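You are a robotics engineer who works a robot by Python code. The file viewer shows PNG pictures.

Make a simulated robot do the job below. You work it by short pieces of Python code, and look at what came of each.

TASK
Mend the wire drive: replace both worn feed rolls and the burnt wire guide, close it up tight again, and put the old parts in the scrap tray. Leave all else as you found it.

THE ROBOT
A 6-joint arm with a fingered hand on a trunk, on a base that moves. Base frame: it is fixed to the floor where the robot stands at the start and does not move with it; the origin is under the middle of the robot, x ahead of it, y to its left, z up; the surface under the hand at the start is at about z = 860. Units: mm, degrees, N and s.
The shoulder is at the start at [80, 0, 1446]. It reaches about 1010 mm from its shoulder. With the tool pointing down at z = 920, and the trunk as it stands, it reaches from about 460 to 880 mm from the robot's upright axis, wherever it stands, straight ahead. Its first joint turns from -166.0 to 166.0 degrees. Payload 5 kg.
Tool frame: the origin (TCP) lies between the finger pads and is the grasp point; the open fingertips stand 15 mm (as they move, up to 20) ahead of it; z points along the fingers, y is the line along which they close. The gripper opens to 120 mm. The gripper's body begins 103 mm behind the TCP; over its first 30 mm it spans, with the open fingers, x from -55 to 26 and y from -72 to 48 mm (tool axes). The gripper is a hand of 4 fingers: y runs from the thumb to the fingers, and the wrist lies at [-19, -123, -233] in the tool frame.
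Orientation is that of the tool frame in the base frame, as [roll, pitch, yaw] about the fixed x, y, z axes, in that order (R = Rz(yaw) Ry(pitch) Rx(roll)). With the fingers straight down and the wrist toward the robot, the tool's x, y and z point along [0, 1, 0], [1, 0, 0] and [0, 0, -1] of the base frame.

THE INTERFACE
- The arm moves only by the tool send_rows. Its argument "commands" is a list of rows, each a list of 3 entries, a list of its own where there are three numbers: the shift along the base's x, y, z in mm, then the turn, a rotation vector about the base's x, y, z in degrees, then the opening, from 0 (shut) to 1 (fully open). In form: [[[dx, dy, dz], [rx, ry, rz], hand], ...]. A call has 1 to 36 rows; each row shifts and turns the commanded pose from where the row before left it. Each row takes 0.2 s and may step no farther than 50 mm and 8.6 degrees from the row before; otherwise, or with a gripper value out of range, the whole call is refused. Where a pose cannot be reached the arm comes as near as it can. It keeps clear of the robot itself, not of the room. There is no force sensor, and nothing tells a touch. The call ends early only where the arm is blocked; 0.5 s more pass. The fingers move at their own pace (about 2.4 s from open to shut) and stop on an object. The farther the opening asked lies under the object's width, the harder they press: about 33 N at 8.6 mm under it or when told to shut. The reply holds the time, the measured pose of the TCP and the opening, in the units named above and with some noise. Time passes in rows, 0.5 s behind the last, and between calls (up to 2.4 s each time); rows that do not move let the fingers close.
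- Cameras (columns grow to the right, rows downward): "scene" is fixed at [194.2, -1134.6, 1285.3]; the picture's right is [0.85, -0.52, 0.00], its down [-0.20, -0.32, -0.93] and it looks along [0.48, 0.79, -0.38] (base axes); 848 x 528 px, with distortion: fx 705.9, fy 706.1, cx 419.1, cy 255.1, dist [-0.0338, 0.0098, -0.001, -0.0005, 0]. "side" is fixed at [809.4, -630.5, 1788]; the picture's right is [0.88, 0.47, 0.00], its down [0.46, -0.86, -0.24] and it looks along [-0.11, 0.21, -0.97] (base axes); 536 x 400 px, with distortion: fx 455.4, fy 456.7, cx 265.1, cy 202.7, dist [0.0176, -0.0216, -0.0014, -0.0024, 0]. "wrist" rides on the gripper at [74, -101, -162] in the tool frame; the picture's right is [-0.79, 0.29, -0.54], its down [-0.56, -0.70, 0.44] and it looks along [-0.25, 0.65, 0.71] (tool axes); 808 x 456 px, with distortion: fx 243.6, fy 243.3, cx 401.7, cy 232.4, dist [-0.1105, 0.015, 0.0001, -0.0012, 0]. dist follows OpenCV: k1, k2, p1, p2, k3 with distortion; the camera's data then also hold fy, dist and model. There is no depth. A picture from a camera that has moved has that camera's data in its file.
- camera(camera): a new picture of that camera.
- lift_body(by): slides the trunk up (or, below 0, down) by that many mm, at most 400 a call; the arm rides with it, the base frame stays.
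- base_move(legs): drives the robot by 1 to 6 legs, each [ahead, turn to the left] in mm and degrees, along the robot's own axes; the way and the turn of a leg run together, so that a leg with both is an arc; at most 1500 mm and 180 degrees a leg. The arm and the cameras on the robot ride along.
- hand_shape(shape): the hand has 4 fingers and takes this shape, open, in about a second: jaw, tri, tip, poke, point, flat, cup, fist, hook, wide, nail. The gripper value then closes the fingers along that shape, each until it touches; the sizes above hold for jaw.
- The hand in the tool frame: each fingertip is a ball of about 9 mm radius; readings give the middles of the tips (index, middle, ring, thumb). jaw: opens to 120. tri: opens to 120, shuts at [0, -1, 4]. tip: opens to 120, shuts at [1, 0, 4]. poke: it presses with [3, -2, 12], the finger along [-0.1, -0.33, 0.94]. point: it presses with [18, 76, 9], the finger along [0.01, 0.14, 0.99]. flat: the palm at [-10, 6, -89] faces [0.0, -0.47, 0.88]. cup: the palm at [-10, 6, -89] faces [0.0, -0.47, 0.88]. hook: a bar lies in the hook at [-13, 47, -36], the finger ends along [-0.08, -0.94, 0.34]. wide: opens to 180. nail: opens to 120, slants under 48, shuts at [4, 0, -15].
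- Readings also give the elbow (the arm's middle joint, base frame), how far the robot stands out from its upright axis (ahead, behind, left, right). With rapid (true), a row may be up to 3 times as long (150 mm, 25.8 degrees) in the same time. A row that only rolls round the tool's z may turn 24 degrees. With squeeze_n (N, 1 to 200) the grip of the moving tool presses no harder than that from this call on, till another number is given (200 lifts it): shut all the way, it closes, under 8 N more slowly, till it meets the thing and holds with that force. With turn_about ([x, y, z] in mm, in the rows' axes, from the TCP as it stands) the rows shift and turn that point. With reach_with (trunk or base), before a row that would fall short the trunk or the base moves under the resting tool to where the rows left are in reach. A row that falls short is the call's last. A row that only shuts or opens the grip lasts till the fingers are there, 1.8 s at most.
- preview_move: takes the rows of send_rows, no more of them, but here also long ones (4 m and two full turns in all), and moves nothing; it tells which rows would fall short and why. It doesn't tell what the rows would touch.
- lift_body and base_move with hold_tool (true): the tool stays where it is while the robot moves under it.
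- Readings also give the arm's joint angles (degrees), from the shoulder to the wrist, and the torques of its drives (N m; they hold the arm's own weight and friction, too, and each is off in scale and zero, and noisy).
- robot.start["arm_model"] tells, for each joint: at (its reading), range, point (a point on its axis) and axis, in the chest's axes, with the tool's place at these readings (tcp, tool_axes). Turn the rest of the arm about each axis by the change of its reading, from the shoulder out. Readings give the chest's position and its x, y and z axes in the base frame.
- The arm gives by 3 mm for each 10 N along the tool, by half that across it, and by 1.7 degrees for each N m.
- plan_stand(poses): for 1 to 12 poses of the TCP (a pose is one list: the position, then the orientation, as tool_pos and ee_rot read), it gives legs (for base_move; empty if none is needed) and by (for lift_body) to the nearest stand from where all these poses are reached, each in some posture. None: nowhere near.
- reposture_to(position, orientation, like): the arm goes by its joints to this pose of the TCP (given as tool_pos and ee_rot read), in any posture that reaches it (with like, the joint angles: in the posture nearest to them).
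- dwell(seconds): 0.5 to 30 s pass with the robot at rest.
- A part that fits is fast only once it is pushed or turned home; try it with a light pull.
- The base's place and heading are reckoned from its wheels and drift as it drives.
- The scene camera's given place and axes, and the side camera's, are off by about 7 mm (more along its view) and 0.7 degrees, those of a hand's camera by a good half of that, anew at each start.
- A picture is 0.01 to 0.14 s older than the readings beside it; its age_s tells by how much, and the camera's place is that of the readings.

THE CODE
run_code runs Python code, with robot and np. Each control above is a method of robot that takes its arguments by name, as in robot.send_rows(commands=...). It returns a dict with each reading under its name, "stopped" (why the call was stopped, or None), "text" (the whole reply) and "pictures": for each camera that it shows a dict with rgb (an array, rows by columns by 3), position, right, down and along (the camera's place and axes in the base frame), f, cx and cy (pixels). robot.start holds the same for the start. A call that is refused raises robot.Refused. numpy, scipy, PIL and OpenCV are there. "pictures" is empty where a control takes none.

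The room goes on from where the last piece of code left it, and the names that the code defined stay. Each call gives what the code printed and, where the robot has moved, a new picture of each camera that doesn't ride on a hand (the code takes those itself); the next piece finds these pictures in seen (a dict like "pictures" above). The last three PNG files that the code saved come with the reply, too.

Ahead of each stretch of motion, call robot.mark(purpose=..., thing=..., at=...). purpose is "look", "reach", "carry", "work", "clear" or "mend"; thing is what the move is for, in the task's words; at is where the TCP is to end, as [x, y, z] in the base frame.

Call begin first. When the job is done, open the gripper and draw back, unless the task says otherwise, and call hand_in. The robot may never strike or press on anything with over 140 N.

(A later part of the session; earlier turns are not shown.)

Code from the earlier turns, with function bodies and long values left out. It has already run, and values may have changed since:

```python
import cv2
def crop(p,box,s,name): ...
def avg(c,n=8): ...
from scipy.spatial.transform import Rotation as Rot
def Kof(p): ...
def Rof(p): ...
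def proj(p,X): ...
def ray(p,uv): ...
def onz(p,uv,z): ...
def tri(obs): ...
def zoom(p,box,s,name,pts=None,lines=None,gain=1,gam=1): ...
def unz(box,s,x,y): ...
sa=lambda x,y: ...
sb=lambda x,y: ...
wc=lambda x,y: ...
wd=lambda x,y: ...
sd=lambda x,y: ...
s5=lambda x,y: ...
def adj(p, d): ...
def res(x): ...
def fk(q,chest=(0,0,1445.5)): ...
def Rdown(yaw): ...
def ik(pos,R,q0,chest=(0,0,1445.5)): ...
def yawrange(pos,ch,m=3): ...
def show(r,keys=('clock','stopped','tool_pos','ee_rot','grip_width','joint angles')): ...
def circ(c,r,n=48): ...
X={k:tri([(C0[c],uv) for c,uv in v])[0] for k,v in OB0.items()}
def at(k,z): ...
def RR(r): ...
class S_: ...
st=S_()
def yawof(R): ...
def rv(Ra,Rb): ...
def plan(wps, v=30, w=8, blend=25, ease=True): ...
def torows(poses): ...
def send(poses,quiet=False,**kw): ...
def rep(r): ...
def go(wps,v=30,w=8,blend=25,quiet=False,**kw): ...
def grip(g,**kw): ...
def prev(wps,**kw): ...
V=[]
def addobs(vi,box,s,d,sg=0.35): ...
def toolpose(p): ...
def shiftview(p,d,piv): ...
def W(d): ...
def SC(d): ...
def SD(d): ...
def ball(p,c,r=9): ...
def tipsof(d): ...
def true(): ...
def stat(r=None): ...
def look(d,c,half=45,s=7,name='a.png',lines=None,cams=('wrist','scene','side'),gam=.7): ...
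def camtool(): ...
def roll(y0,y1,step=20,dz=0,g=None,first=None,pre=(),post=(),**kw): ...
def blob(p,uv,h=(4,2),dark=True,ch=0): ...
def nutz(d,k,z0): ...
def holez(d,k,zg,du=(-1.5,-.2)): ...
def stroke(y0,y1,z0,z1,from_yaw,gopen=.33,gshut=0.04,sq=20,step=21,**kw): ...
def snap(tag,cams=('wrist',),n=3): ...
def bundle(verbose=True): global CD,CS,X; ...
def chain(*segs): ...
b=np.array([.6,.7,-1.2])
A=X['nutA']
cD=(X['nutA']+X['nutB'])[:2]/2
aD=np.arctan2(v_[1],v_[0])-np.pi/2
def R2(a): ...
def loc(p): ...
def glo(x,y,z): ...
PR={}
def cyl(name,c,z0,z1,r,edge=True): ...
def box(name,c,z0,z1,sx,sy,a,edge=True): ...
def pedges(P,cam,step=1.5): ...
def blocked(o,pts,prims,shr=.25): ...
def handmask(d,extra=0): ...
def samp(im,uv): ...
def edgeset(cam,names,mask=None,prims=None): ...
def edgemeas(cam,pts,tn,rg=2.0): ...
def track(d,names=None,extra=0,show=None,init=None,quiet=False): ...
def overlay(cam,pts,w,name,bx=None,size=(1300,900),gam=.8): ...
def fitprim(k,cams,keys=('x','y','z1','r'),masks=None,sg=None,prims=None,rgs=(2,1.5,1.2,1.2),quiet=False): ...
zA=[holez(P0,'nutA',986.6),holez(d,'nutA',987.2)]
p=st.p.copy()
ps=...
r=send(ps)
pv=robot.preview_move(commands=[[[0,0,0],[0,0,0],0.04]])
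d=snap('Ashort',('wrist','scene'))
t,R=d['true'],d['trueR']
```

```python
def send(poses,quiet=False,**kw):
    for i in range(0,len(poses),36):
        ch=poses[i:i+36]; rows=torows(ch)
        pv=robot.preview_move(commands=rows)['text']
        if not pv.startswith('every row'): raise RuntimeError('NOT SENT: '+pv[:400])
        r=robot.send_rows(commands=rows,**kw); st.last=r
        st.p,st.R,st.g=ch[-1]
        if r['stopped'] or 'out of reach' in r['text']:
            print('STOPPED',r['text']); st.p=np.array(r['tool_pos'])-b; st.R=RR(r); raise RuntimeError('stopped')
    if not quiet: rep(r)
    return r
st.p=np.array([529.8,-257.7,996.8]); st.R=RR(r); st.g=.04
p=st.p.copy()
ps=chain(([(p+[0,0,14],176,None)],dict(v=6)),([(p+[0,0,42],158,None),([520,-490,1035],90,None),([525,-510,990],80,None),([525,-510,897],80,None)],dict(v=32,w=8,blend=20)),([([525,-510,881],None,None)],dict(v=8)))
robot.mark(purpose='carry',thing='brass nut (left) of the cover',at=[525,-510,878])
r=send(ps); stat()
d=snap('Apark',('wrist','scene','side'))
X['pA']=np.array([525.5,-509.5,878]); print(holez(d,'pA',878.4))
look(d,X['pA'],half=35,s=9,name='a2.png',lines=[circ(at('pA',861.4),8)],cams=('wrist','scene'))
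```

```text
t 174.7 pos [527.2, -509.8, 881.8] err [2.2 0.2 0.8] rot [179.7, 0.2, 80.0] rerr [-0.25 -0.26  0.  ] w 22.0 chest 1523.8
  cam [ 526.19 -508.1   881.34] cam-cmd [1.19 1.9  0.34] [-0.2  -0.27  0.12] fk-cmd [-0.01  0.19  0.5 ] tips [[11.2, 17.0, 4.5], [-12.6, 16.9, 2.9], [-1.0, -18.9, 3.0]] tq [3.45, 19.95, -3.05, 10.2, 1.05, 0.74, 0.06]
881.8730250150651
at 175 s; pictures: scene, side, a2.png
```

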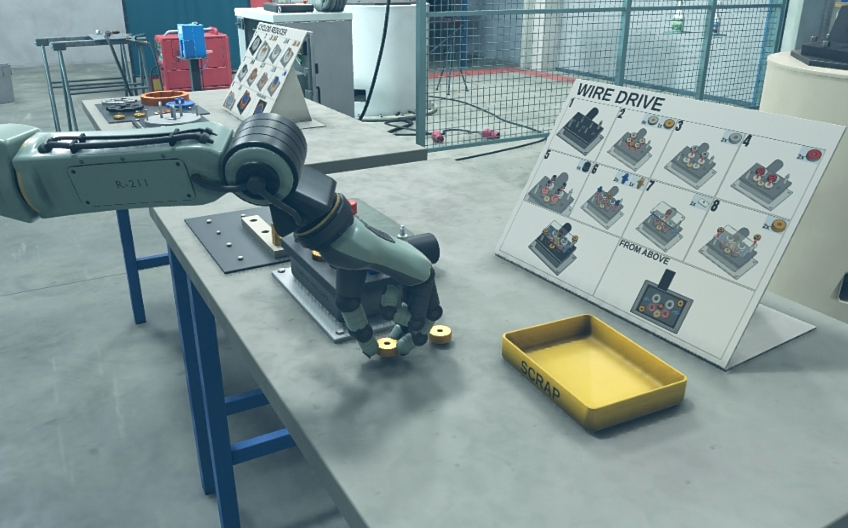

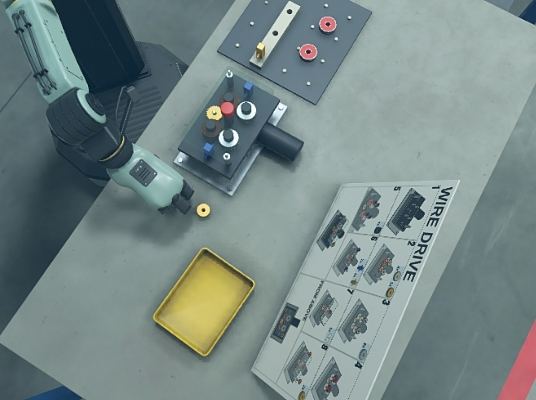

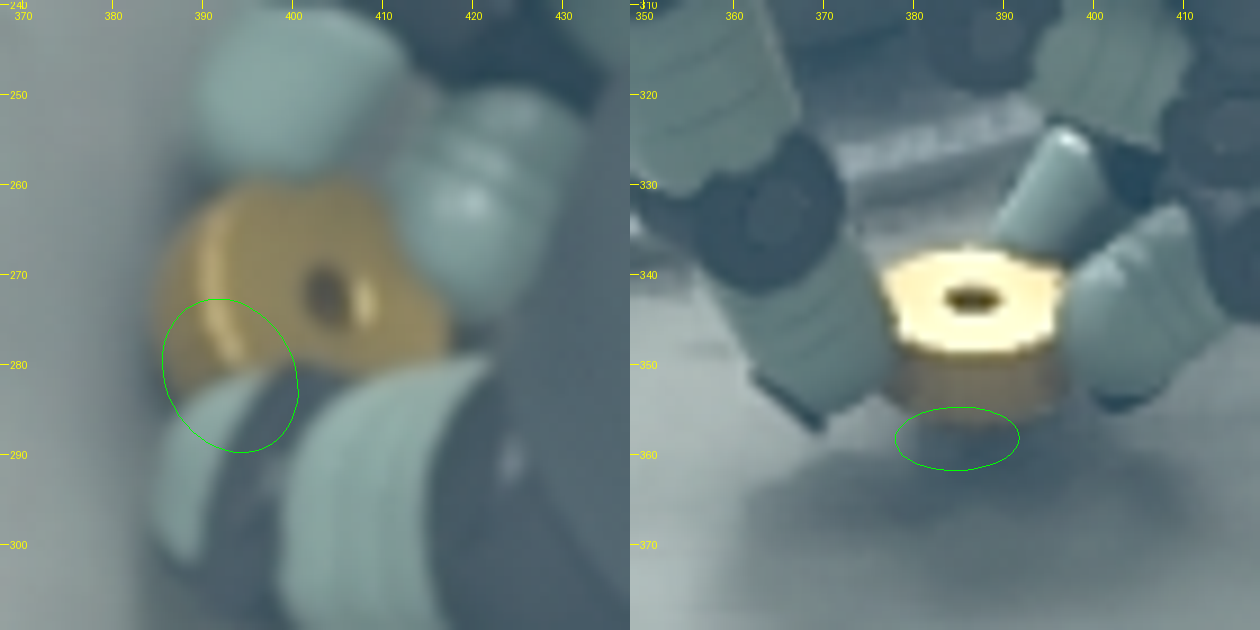

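```python
st.R=Rot.from_rotvec(np.radians([-.22,-.27,0])).as_matrix()@st.R
st.p=st.p+[1.2,.7,1.8]
r=send(chain(([(st.p+[0,0,-5.3],80,None)],dict(v=4)),('wait',1),('g',.34)),squeeze_n=20)
d=snap('Adown',('wrist','scene'))
K=np.r_[PR['knob']['c'],995.7]
PR.pop('nutA'); cyl('studA',X['nutA'],967.6,979.9,2.9,False); cyl('studB',X['nutB'],967.6,979.9,2.9,False)
robot.mark(purpose='reach',thing='cover (red knob)',at=[568,-334,992])
p=st.p.copy()
ps=chain(([(p+[0,0,40],80,None),([530,-485,1035],84,None),(np.r_[K[:2],1040]-b,88,None),(np.r_[K[:2],1016]-b,88,.33)],dict(v=32,w=8,blend=20)))
r=send(ps); stat()
d=snap('K0',('wrist','scene','side')); track(d,show='a1.png')
```

```text
t 176.9 pos [525.2, -510.4, 876.3] err [-1.  -1.1 -1.2] rot [-179.9, 0.0, 80.0] rerr [ 0.02  0.1  -0.  ] w 40.1 chest 1523.7
t 179.8 pos [569.1, -335.3, 1018.3] err [ 1.25 -0.68  1.1 ] rot [-179.6, 0.1, 87.9] rerr [-0.09  0.4  -0.1 ] w 40.0 chest 1523.8
  cam [ 569.21 -332.29 1017.44] cam-cmd [1.36 2.32 0.24] [0.1  0.37 0.01] fk-cmd [-0.39  0.45  0.66] tips [[11.1, 29.3, 4.4], [-10.6, 29.0, 3.9], [-0.4, -30.1, 4.4]] tq [3.59, 18.73, -2.31, 10.09, 0.72, 0.93, -0.08]
K0 true [ 568.28 -335.04 1017.25] true-cmd [ 0.43 -0.42  0.05] drot [ 0.   -0.   -0.01] n 503 mad 0.29
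at 180 s; pictures: scene, side, a1.png
```

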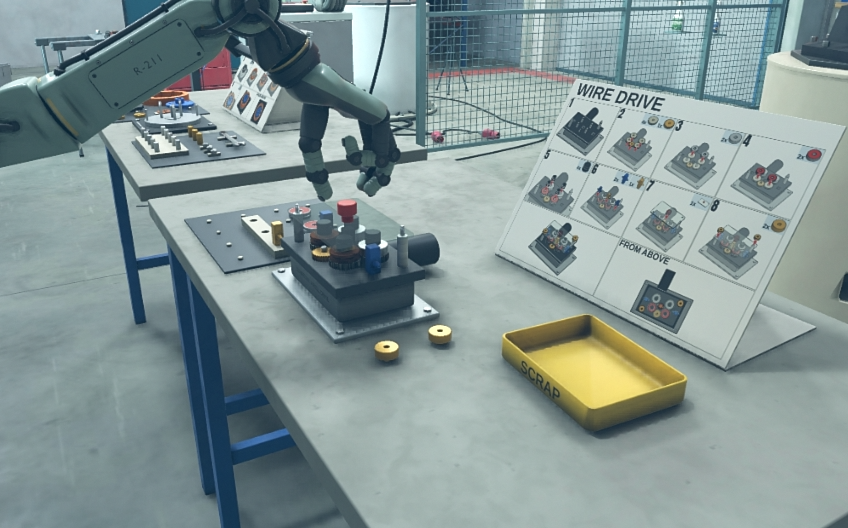

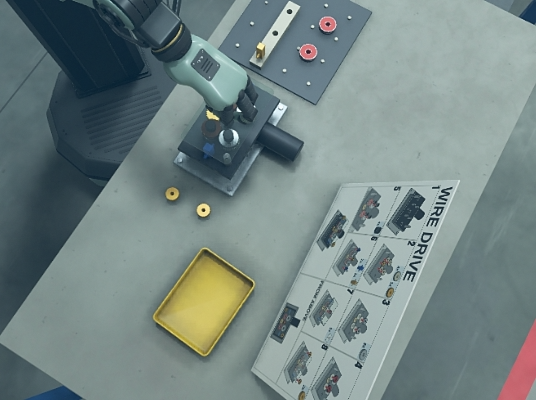

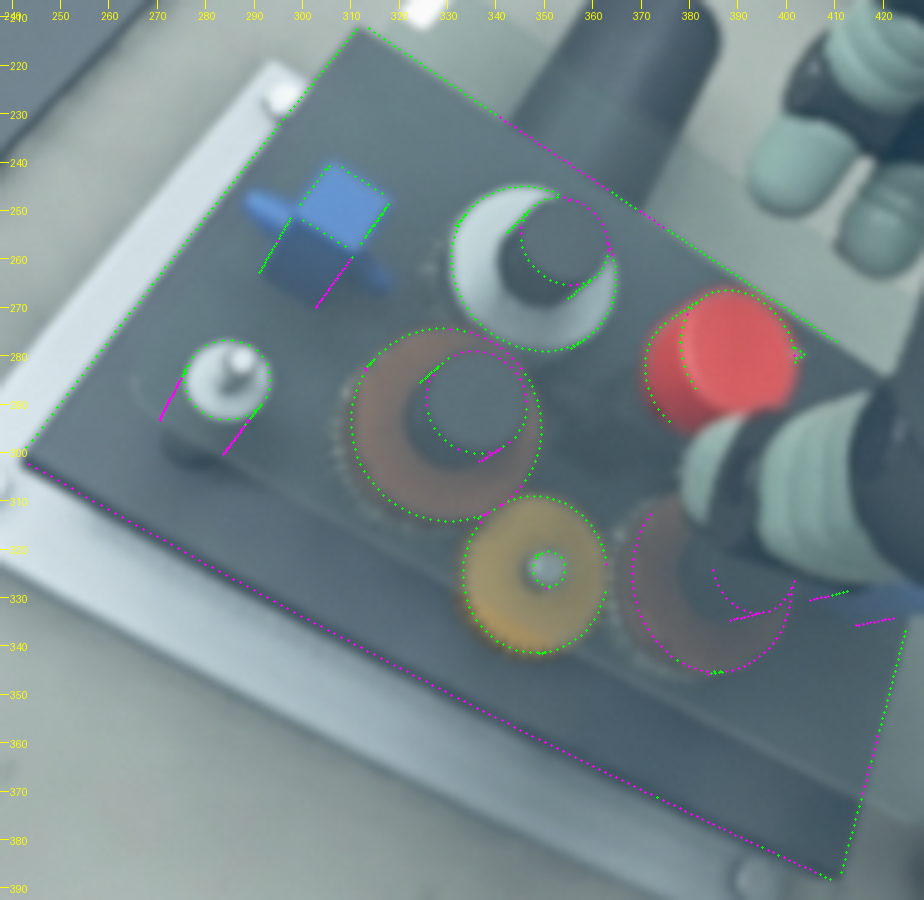

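```python
b=np.array([.4,-.2,-.3])
r=go([(np.r_[K[:2],992.3]-b,88,None)],v=10,quiet=True)
d=snap('K1',('wrist','scene','side')); track(d)
r=grip(0.0,squeeze_n=25); print(r['fingertips'])
d=snap('K2',('wrist','scene','side')); track(d,extra=24); dK2=d
robot.mark(purpose='carry',thing='cover',at=[500,-645,886])
r=go([(st.p+[0,0,22],None,None)],v=5); print(r['fingertips'])
d=snap('K3',('wrist','scene','side'),n=6); track(d,extra=24,names=[k for k,P in PR.items() if P['edge'] and k!='knob']); dK3=d
zoom(d['scene'],(270,160,440,290),8,'a1.png',gam=.7)
zoom(d['wrist'],(220,160,520,456),4,'a2.png',gam=.8)
```

```text
K1 true [ 567.64 -333.6   990.9 ] true-cmd [-0.41  0.12 -1.7 ] drot [ 0.   -0.    0.01] n 439 mad 0.31
t 182.5 pos [567.7, -333.1, 990.8] err [-0.35  0.62 -1.8 ] rot [-179.5, -0.1, 87.8] rerr [ 0.12  0.5  -0.2 ] w 17.4 chest 1523.8
[[11.0, 17.2, 5.4], [-10.5, 17.8, 3.6], [-33.2, -7.6, -71.5], [0.1, -19.0, 3.3]]
K2 true [ 567.43 -333.65  991.05] true-cmd [-0.62  0.06 -1.55] drot [ 0. -0.  0.] n 390 mad 0.3
t 184.0 pos [566.2, -333.9, 1013.4] err [-1.85 -0.18 -1.2 ] rot [-179.7, 0.0, 87.7] rerr [ 0.01  0.3  -0.3 ] w 16.6 chest 1523.8
[[11.9, 16.8, 5.0], [-11.8, 17.8, 2.8], [-35.1, -4.3, -77.4], [-0.4, -17.2, 3.7]]
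K3 true [ 567.21 -333.86 1013.26] true-cmd [-0.85 -0.14 -1.34] drot [-0. -0.  0.] n 430 mad 0.21
at 184 s; pictures: scene, side, a1.png, a2.png
```

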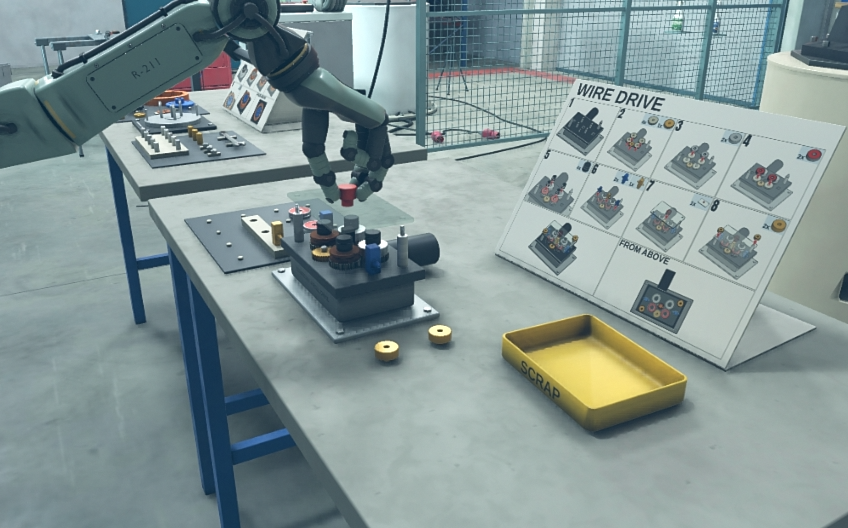

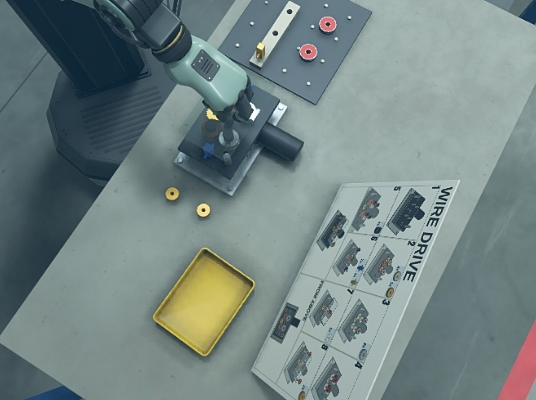

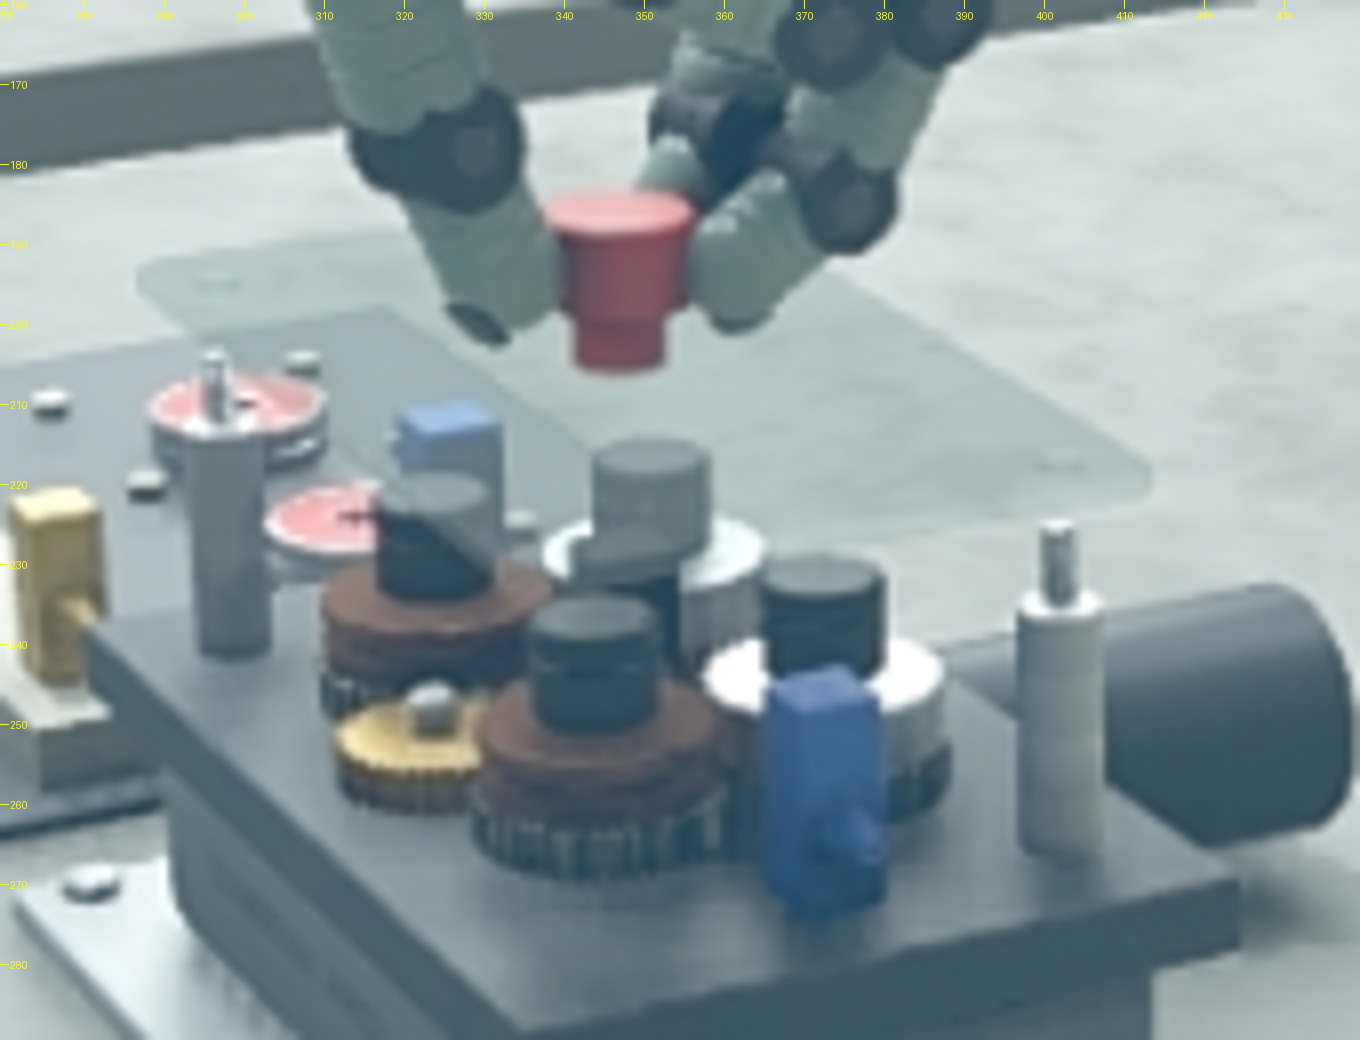

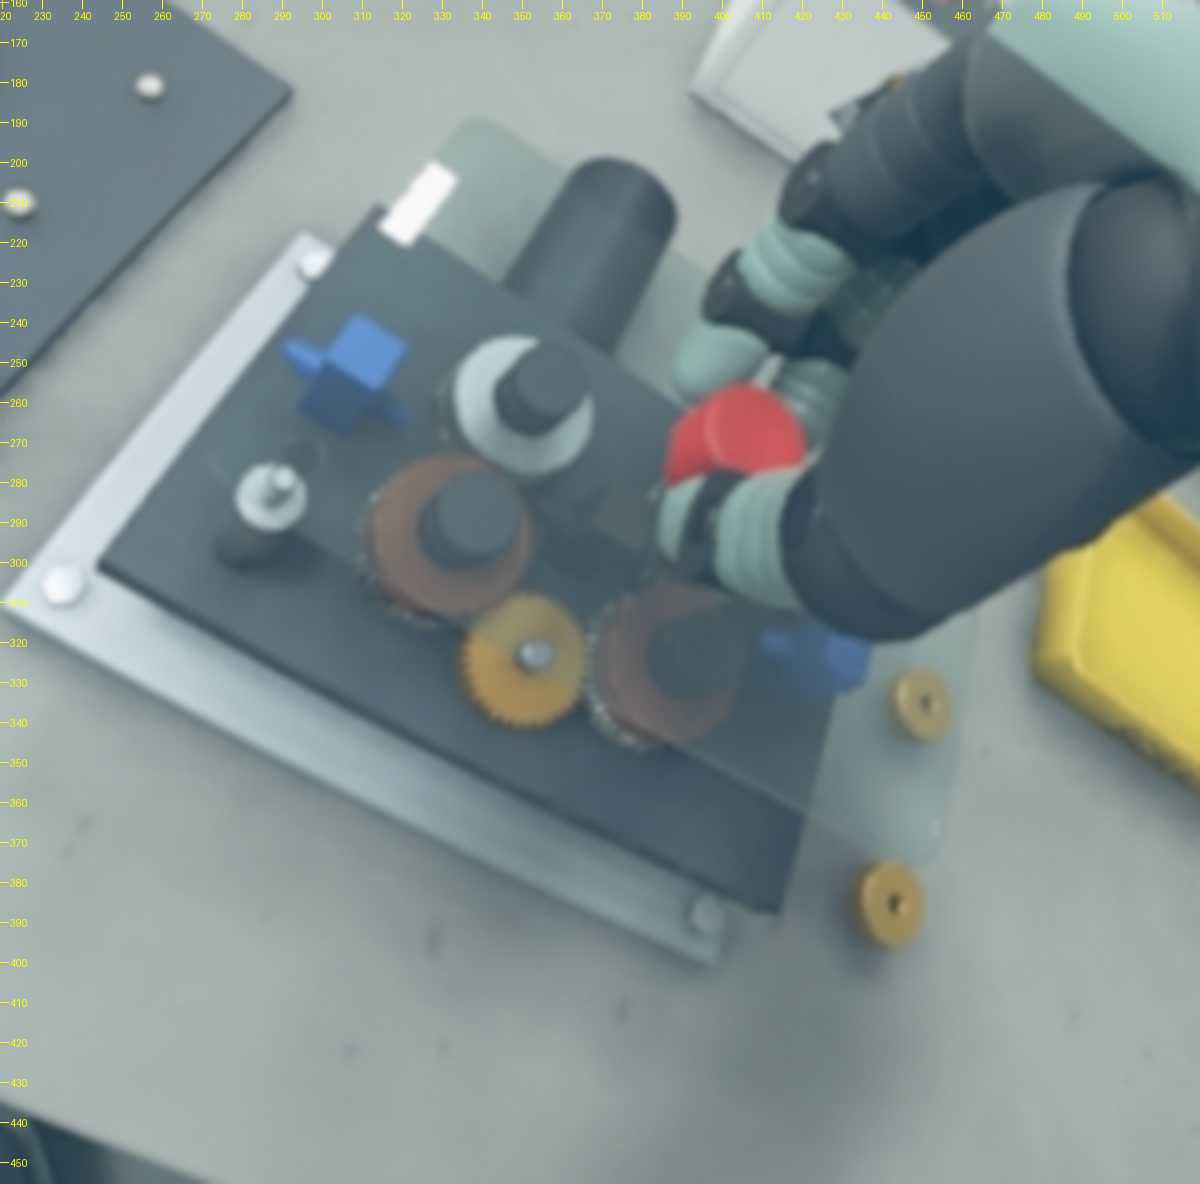

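```python
p=st.p.copy()
ps=chain(([(p+[0,0,14],88,None),([505,-640,1025],88,None),([500,-650,985],88,None),([500,-650,905],88,None)],dict(v=30,w=8,blend=25)),([([500,-650,889.5],None,None)],dict(v=7)))
r=send(ps); stat()
d=snap('Kpark',('wrist','scene','side'))
look(d,[500,-650,870],half=110,s=4,name='a1.png',lines=[circ([500,-650,864.4],7.5),circ([500,-650,889.4],12.5)],cams=('wrist','scene'))
```

```text
t 188.4 pos [499.2, -649.2, 887.3] err [-0.8  0.8 -2.2] rot [-180.0, 0.3, 88.0] rerr [-0.3   0.01 -0.  ] w 15.6 chest 1523.8
  cam [ 498.98 -648.13  887.26] cam-cmd [-1.02  1.87 -2.24] [-0.38  0.21  0.02] fk-cmd [-1.79  0.73 -1.97] tips [[12.4, 15.5, 5.2], [-11.8, 17.8, 2.8], [-0.4, -17.2, 3.7]] tq [3.81, 25.39, -3.43, 10.7, 1.69, 0.26, -0.04]
at 188 s; pictures: scene, side, a1.png
```

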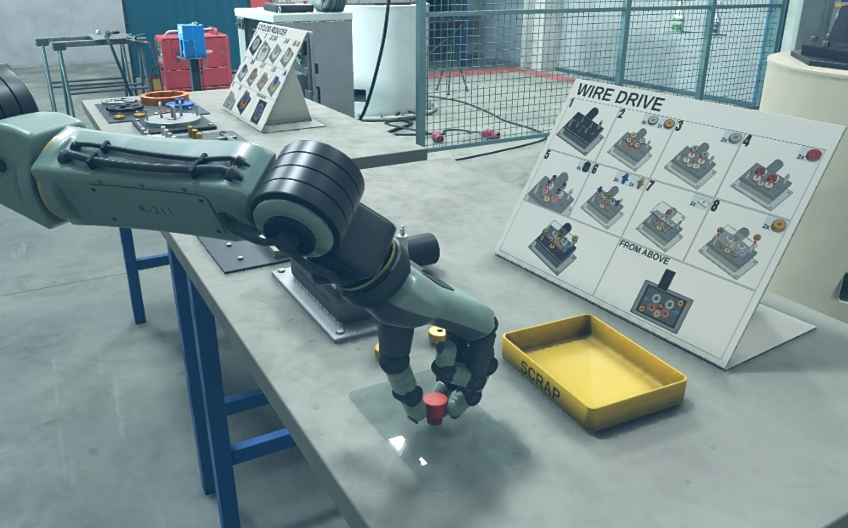

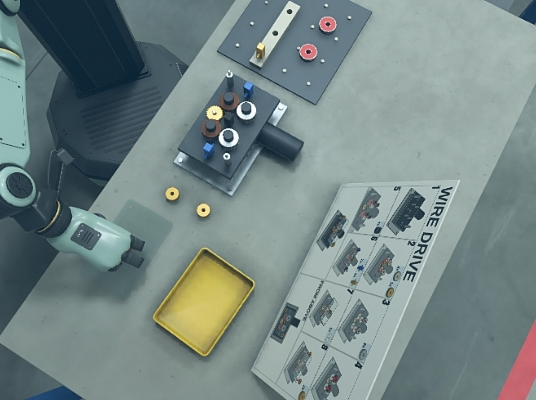

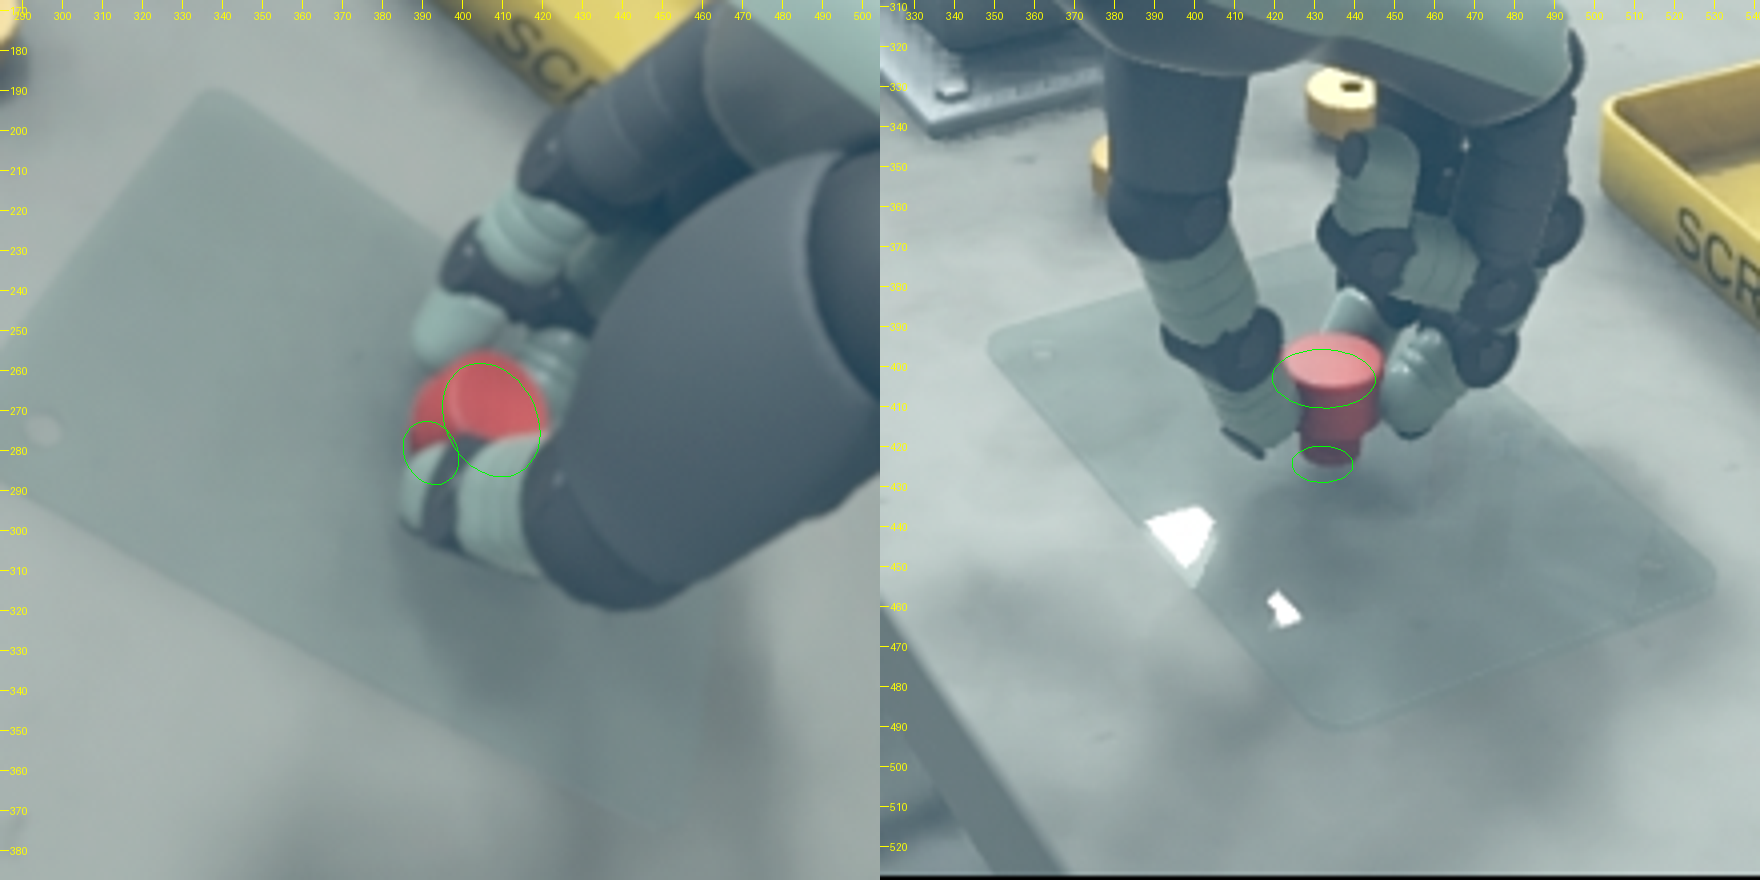

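```python
r=send(chain(([([500,-650,886.0],None,None)],dict(v=4)),('wait',1)),quiet=True)
dKd=snap('Kdown',('wrist','scene','side'),n=6)
r=grip(.34,squeeze_n=20); Kcmd=st.p.copy()
dKr=snap('Krel',('wrist','scene','side'),n=6)
robot.mark(purpose='reach',thing='burnt wire guide',at=[568,-334,958])
p=st.p.copy()
r=send(chain(([(p+[0,0,40],88,None),([520,-560,1020],88,.6),([545,-450,1040],88,.8)],dict(v=34,w=8,blend=25))))
r=robot.hand_shape(shape='tip'); st.g=1.0; st.last=r; rep(r); print(r['fingertips'])
d=snap('G0',('wrist','scene','side'),n=8); dG0=d
for k in ['knob','neck']: PR.pop(k)
track(d)
zoom(d['scene'],(280,60,480,290),5,'a1.png',gam=.7)
zoom(d['wrist'],(160,180,460,400),5,'a2.png',gam=.7)
```

```text
t 190.6 pos [498.8, -650.1, 884.9] err [-1.2 -0.1 -1.1] rot [-180.0, 0.3, 88.0] rerr [-0.3   0.01 -0.  ] w 41.1 chest 1523.8
t 193.1 pos [544.0, -450.1, 1041.1] err [-1.  -0.1  1.1] rot [-179.9, 0.4, 87.9] rerr [-0.4   0.11 -0.1 ] w 89.0 chest 1523.8
t 194.1 pos [543.8, -450.4, 1041.0] err [-1.2 -0.4  1. ] rot [-179.9, 0.2, 87.9] rerr [-0.2   0.11 -0.1 ] w 120.0 chest 1523.8
[[3.2, 69.3, 2.4], [-12.8, -4.0, -50.4], [-33.0, -7.5, -66.4], [-0.3, -69.9, 1.6]]
G0 true [ 544.36 -449.1  1039.6 ] true-cmd [-0.64  0.9  -0.4 ] drot [-0.   -0.01  0.02] n 966 mad 0.31
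at 194 s; pictures: scene, side, a1.png, a2.png
```

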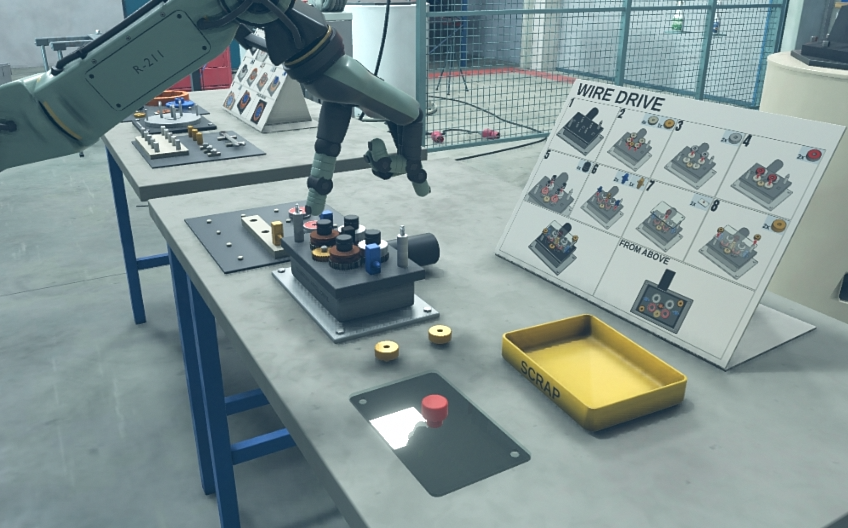

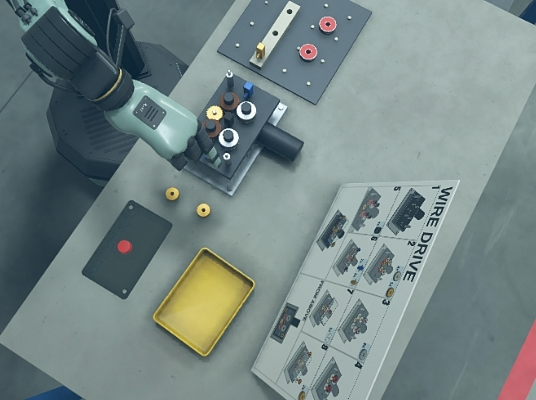

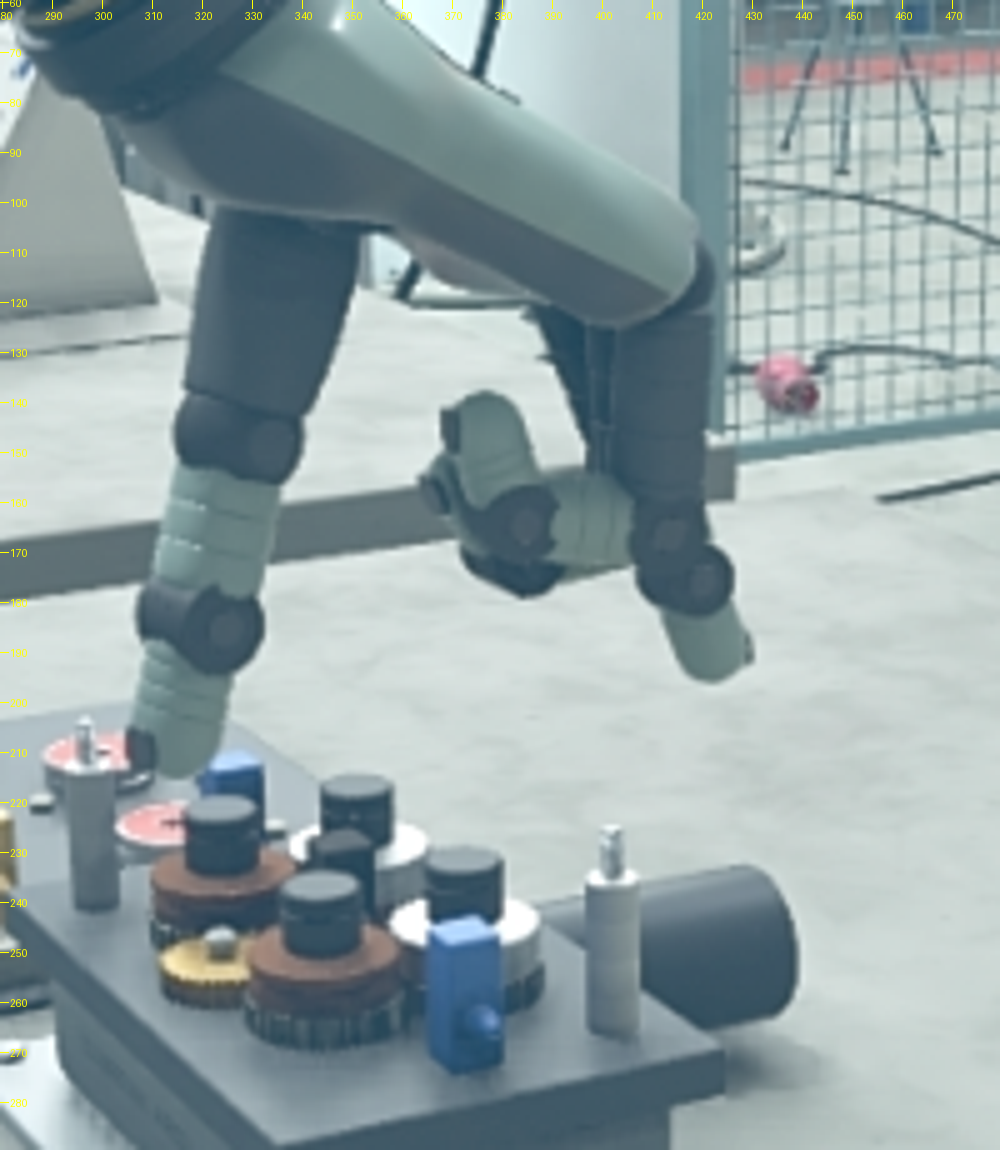

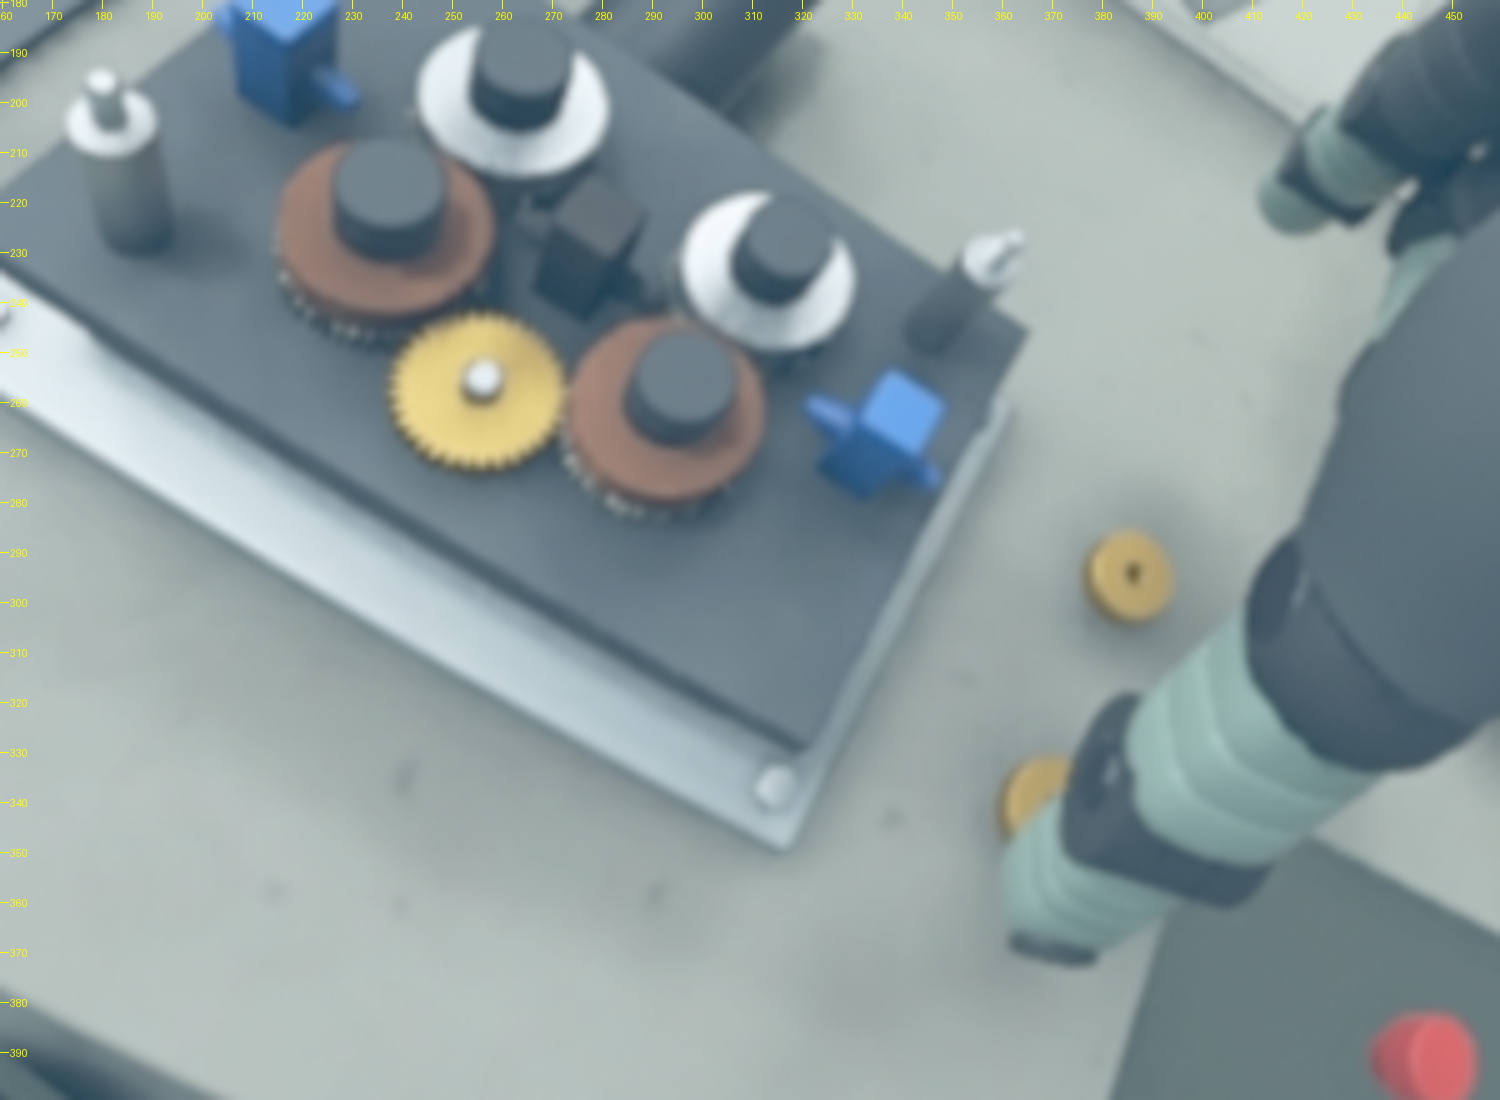

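```python
def handmask(d,extra=0):
    m=np.zeros((456,808),np.uint8); ct=camtool(); f=np.array(d['r']['fingertips'],float)
    cv2.fillPoly(m,[np.array([(455,165),(485,150),(808,175),(808,456),(680,456),(520,285),(470,325),(430,338),(408,325),(412,285),(430,215),(415,200)],np.int32)],1)
    uv=proj(ct,f)
    for i,(e,r0,r1) in {0:((432,200),14,20),1:((450,220),14,20),3:((440,300),19,32)}.items():
        for t in np.linspace(0,1,15): cv2.circle(m,tuple(int(x) for x in uv[i]+(np.array(e)-uv[i])*t),int(r0+(r1-r0)*t),1,-1)
    if extra: cv2.circle(m,tuple(int(x) for x in proj(ct,[0,0,6])[0]),extra,1,-1)
    return m
yD=90+np.degrees(aD)
b=np.array([-.3,0.2,-.9])
G=np.r_[cD,960.3]
r=go([([562,-360,1020],yD,.45),(np.r_[cD,1005]-b,yD,.28),(np.r_[cD,984]-b,yD,.24)],v=26,blend=18); print(r['fingertips'])
d=snap('G1',('wrist','scene','side'),n=6); track(d)
PR['guide']['edge']=True
fitprim('guide',[dG0['cam'],d['cam'],SC(dG0),SD(dG0)],('x','y','z1'),[handmask(dG0),handmask(d),None,None])
look(d,G,half=45,s=8,name='a1.png',cams=('wrist','scene'))
```

```text
t 196.0 pos [567.9, -337.1, 983.0] err [-0.62 -2.7  -1.9 ] rot [-179.9, 0.0, 87.4] rerr [ 0.    0.1  -0.18] w 38.2 chest 1523.8
[[0.9, 27.8, 5.1], [-12.0, -5.2, -54.6], [-33.0, -7.5, -66.4], [0.3, -28.1, 3.9]]
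G1 true [ 567.83 -336.96  984.14] true-cmd [-0.68 -2.56 -0.76] drot [-0.   -0.01  0.01] n 564 mad 0.29
guide {'x': 568.06, 'y': -334.36, 'z1': 960.34} d [-0.16 -0.15  0.14] n [49, 10, 44, 73]
at 196 s; pictures: scene, side, a1.png
```

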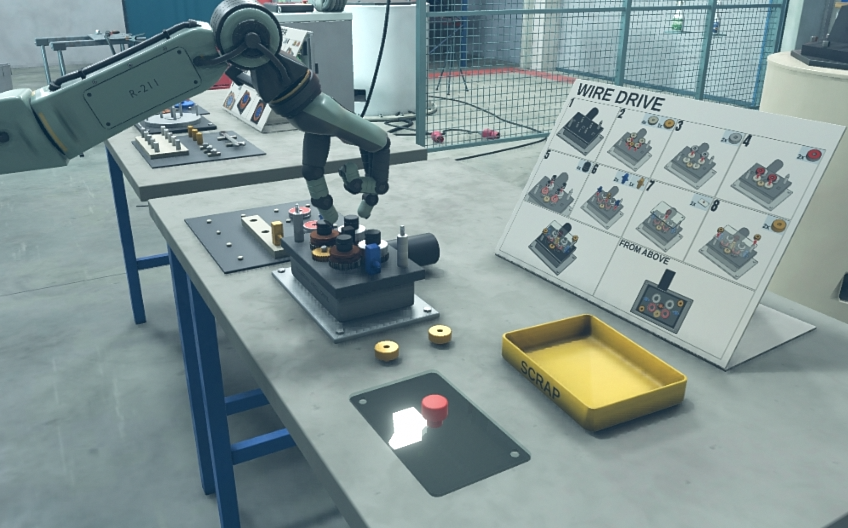

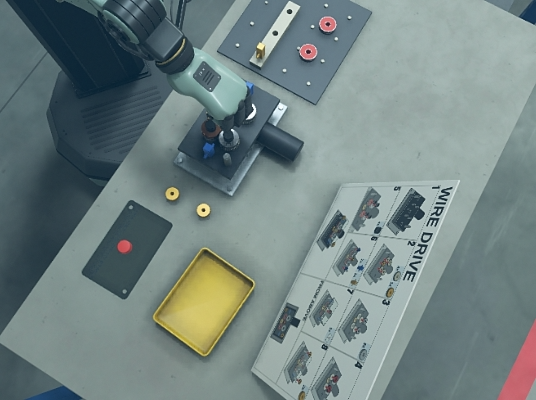

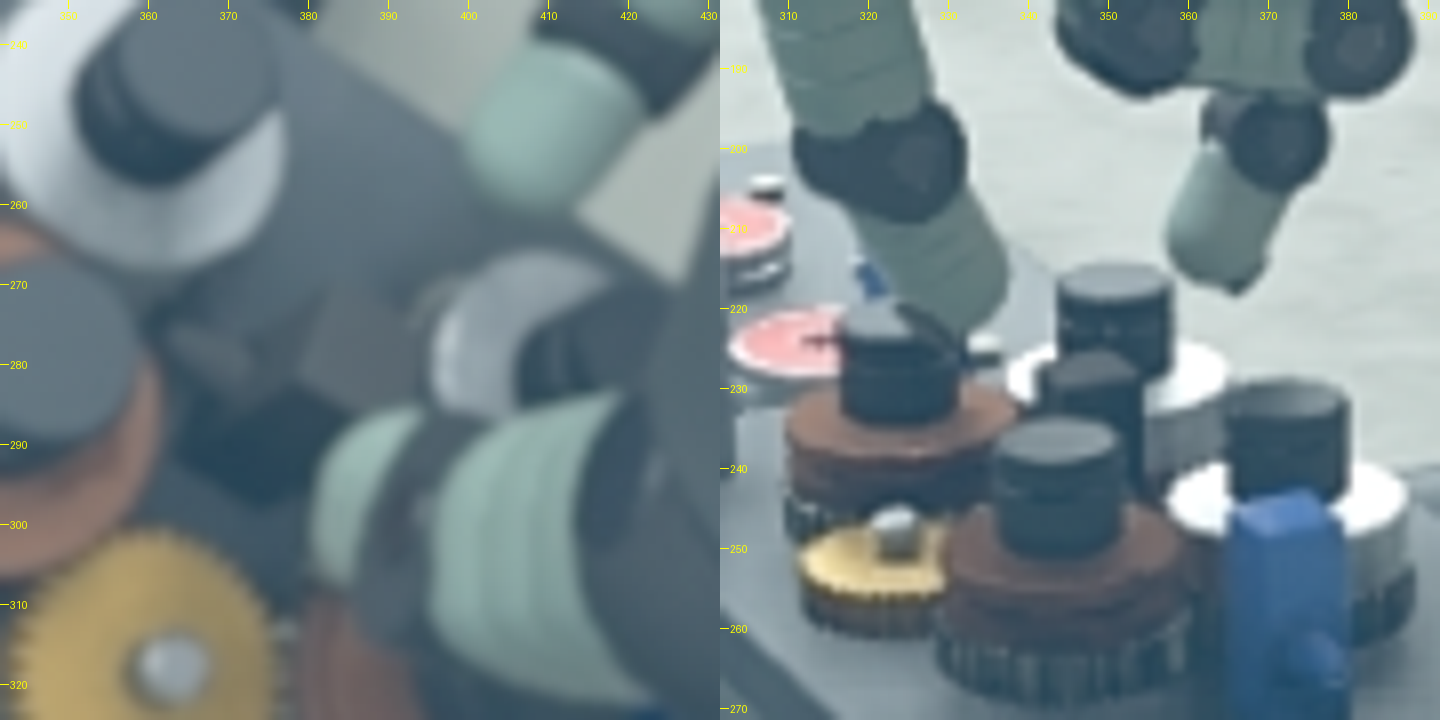

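```python
d=snap('G1b',('wrist','scene'),n=4); track(d); print(d['wrist']['position'],V[-2]['wrist']['position'])
pv=robot.preview_move(commands=[[[0,0,0],[0,0,0],0.24]]); print(pv['text'])
look(d,G,half=45,s=8,name='a1.png',cams=('wrist','scene'));
```

```text
G1b true [ 567.86 -336.95  984.11] true-cmd [-0.65 -2.55 -0.79] drot [-0.   -0.01  0.01] n 572 mad 0.28
[ 471.  -257.7 1146.4] [ 470.98 -257.7  1146.4 ]
every row is in reach
fingertips at the last pose, as now bent (base frame): [[593.0, -335.0, 979.0], [562.0, -345.0, 1040.0], [559.0, -367.0, 1050.0], [542.0, -334.0, 981.0]]
at 196 s; pictures: scene, side, a1.png
```

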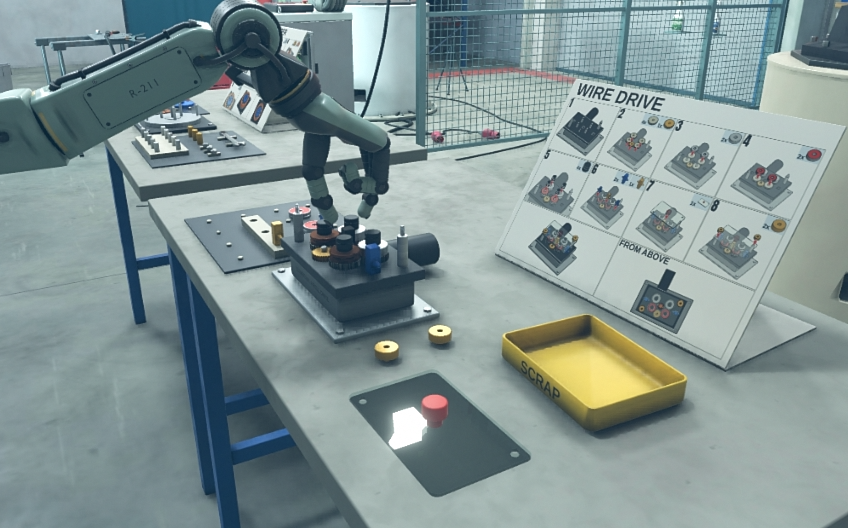

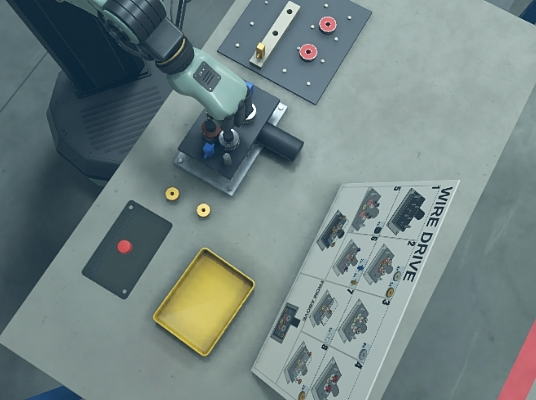

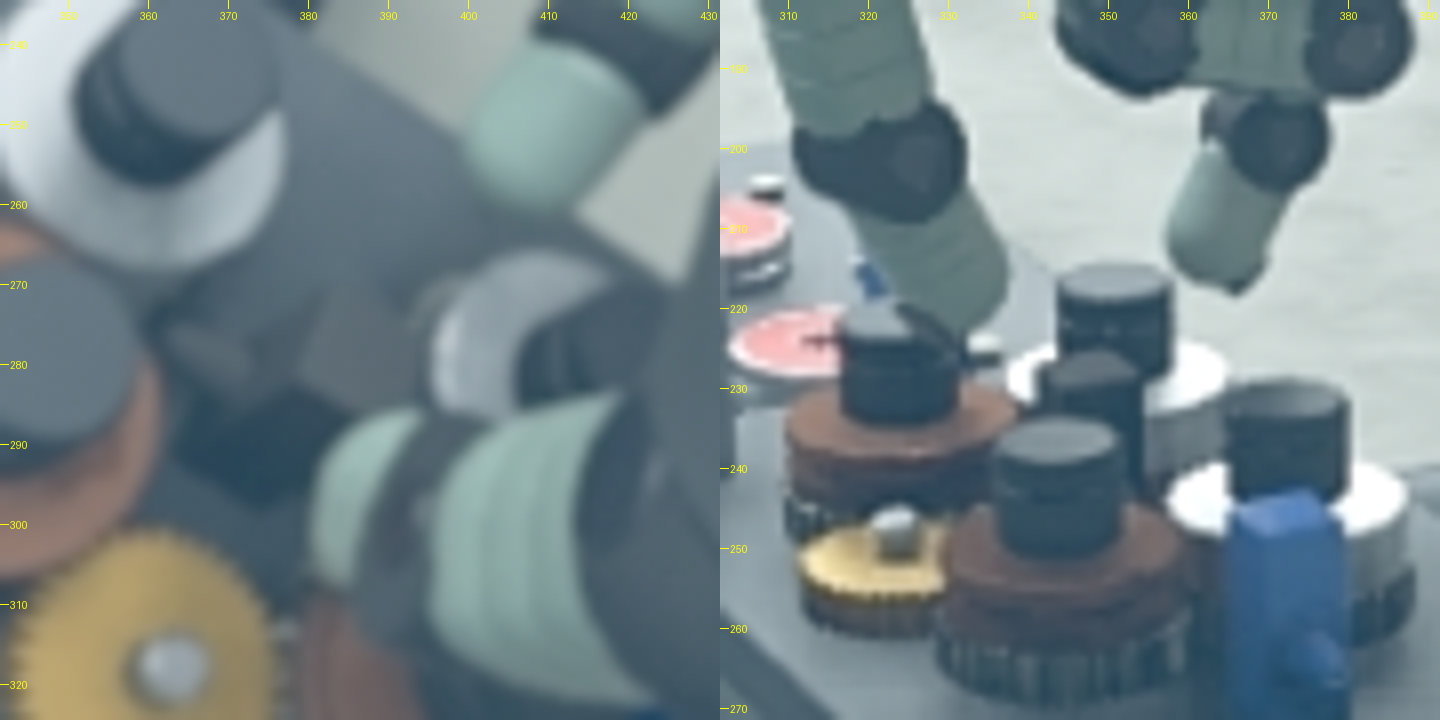

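```python
def corr(d,target): return d['cmd']+np.array(target)-d['true']
tg=np.array([568.15,-334.8,957.5])
c=corr(d,tg)
r=go([(np.r_[c[:2],c[2]+16],yD,.24),(c,yD,.24)],v=9,blend=4); print(r['fingertips'])
d=snap('G2',('wrist','scene'),n=4); track(d)
look(d,G,half=45,s=8,name='a2.png',cams=('wrist','scene'));
```

```text
t 197.5 pos [567.3, -334.1, 956.3] err [-1.5  -1.85 -1.99] rot [-179.9, 0.0, 87.4] rerr [ 0.    0.1  -0.18] w 26.6 chest 1523.8
[[1.3, 22.8, 4.6], [-10.8, -4.0, -56.0], [-32.9, -8.2, -64.5], [-0.3, -23.8, 4.5]]
G2 true [ 567.53 -333.77  956.54] true-cmd [-1.28 -1.52 -1.75] drot [ 0.   -0.01  0.  ] n 461 mad 0.26
at 197 s; pictures: scene, side, a2.png
```

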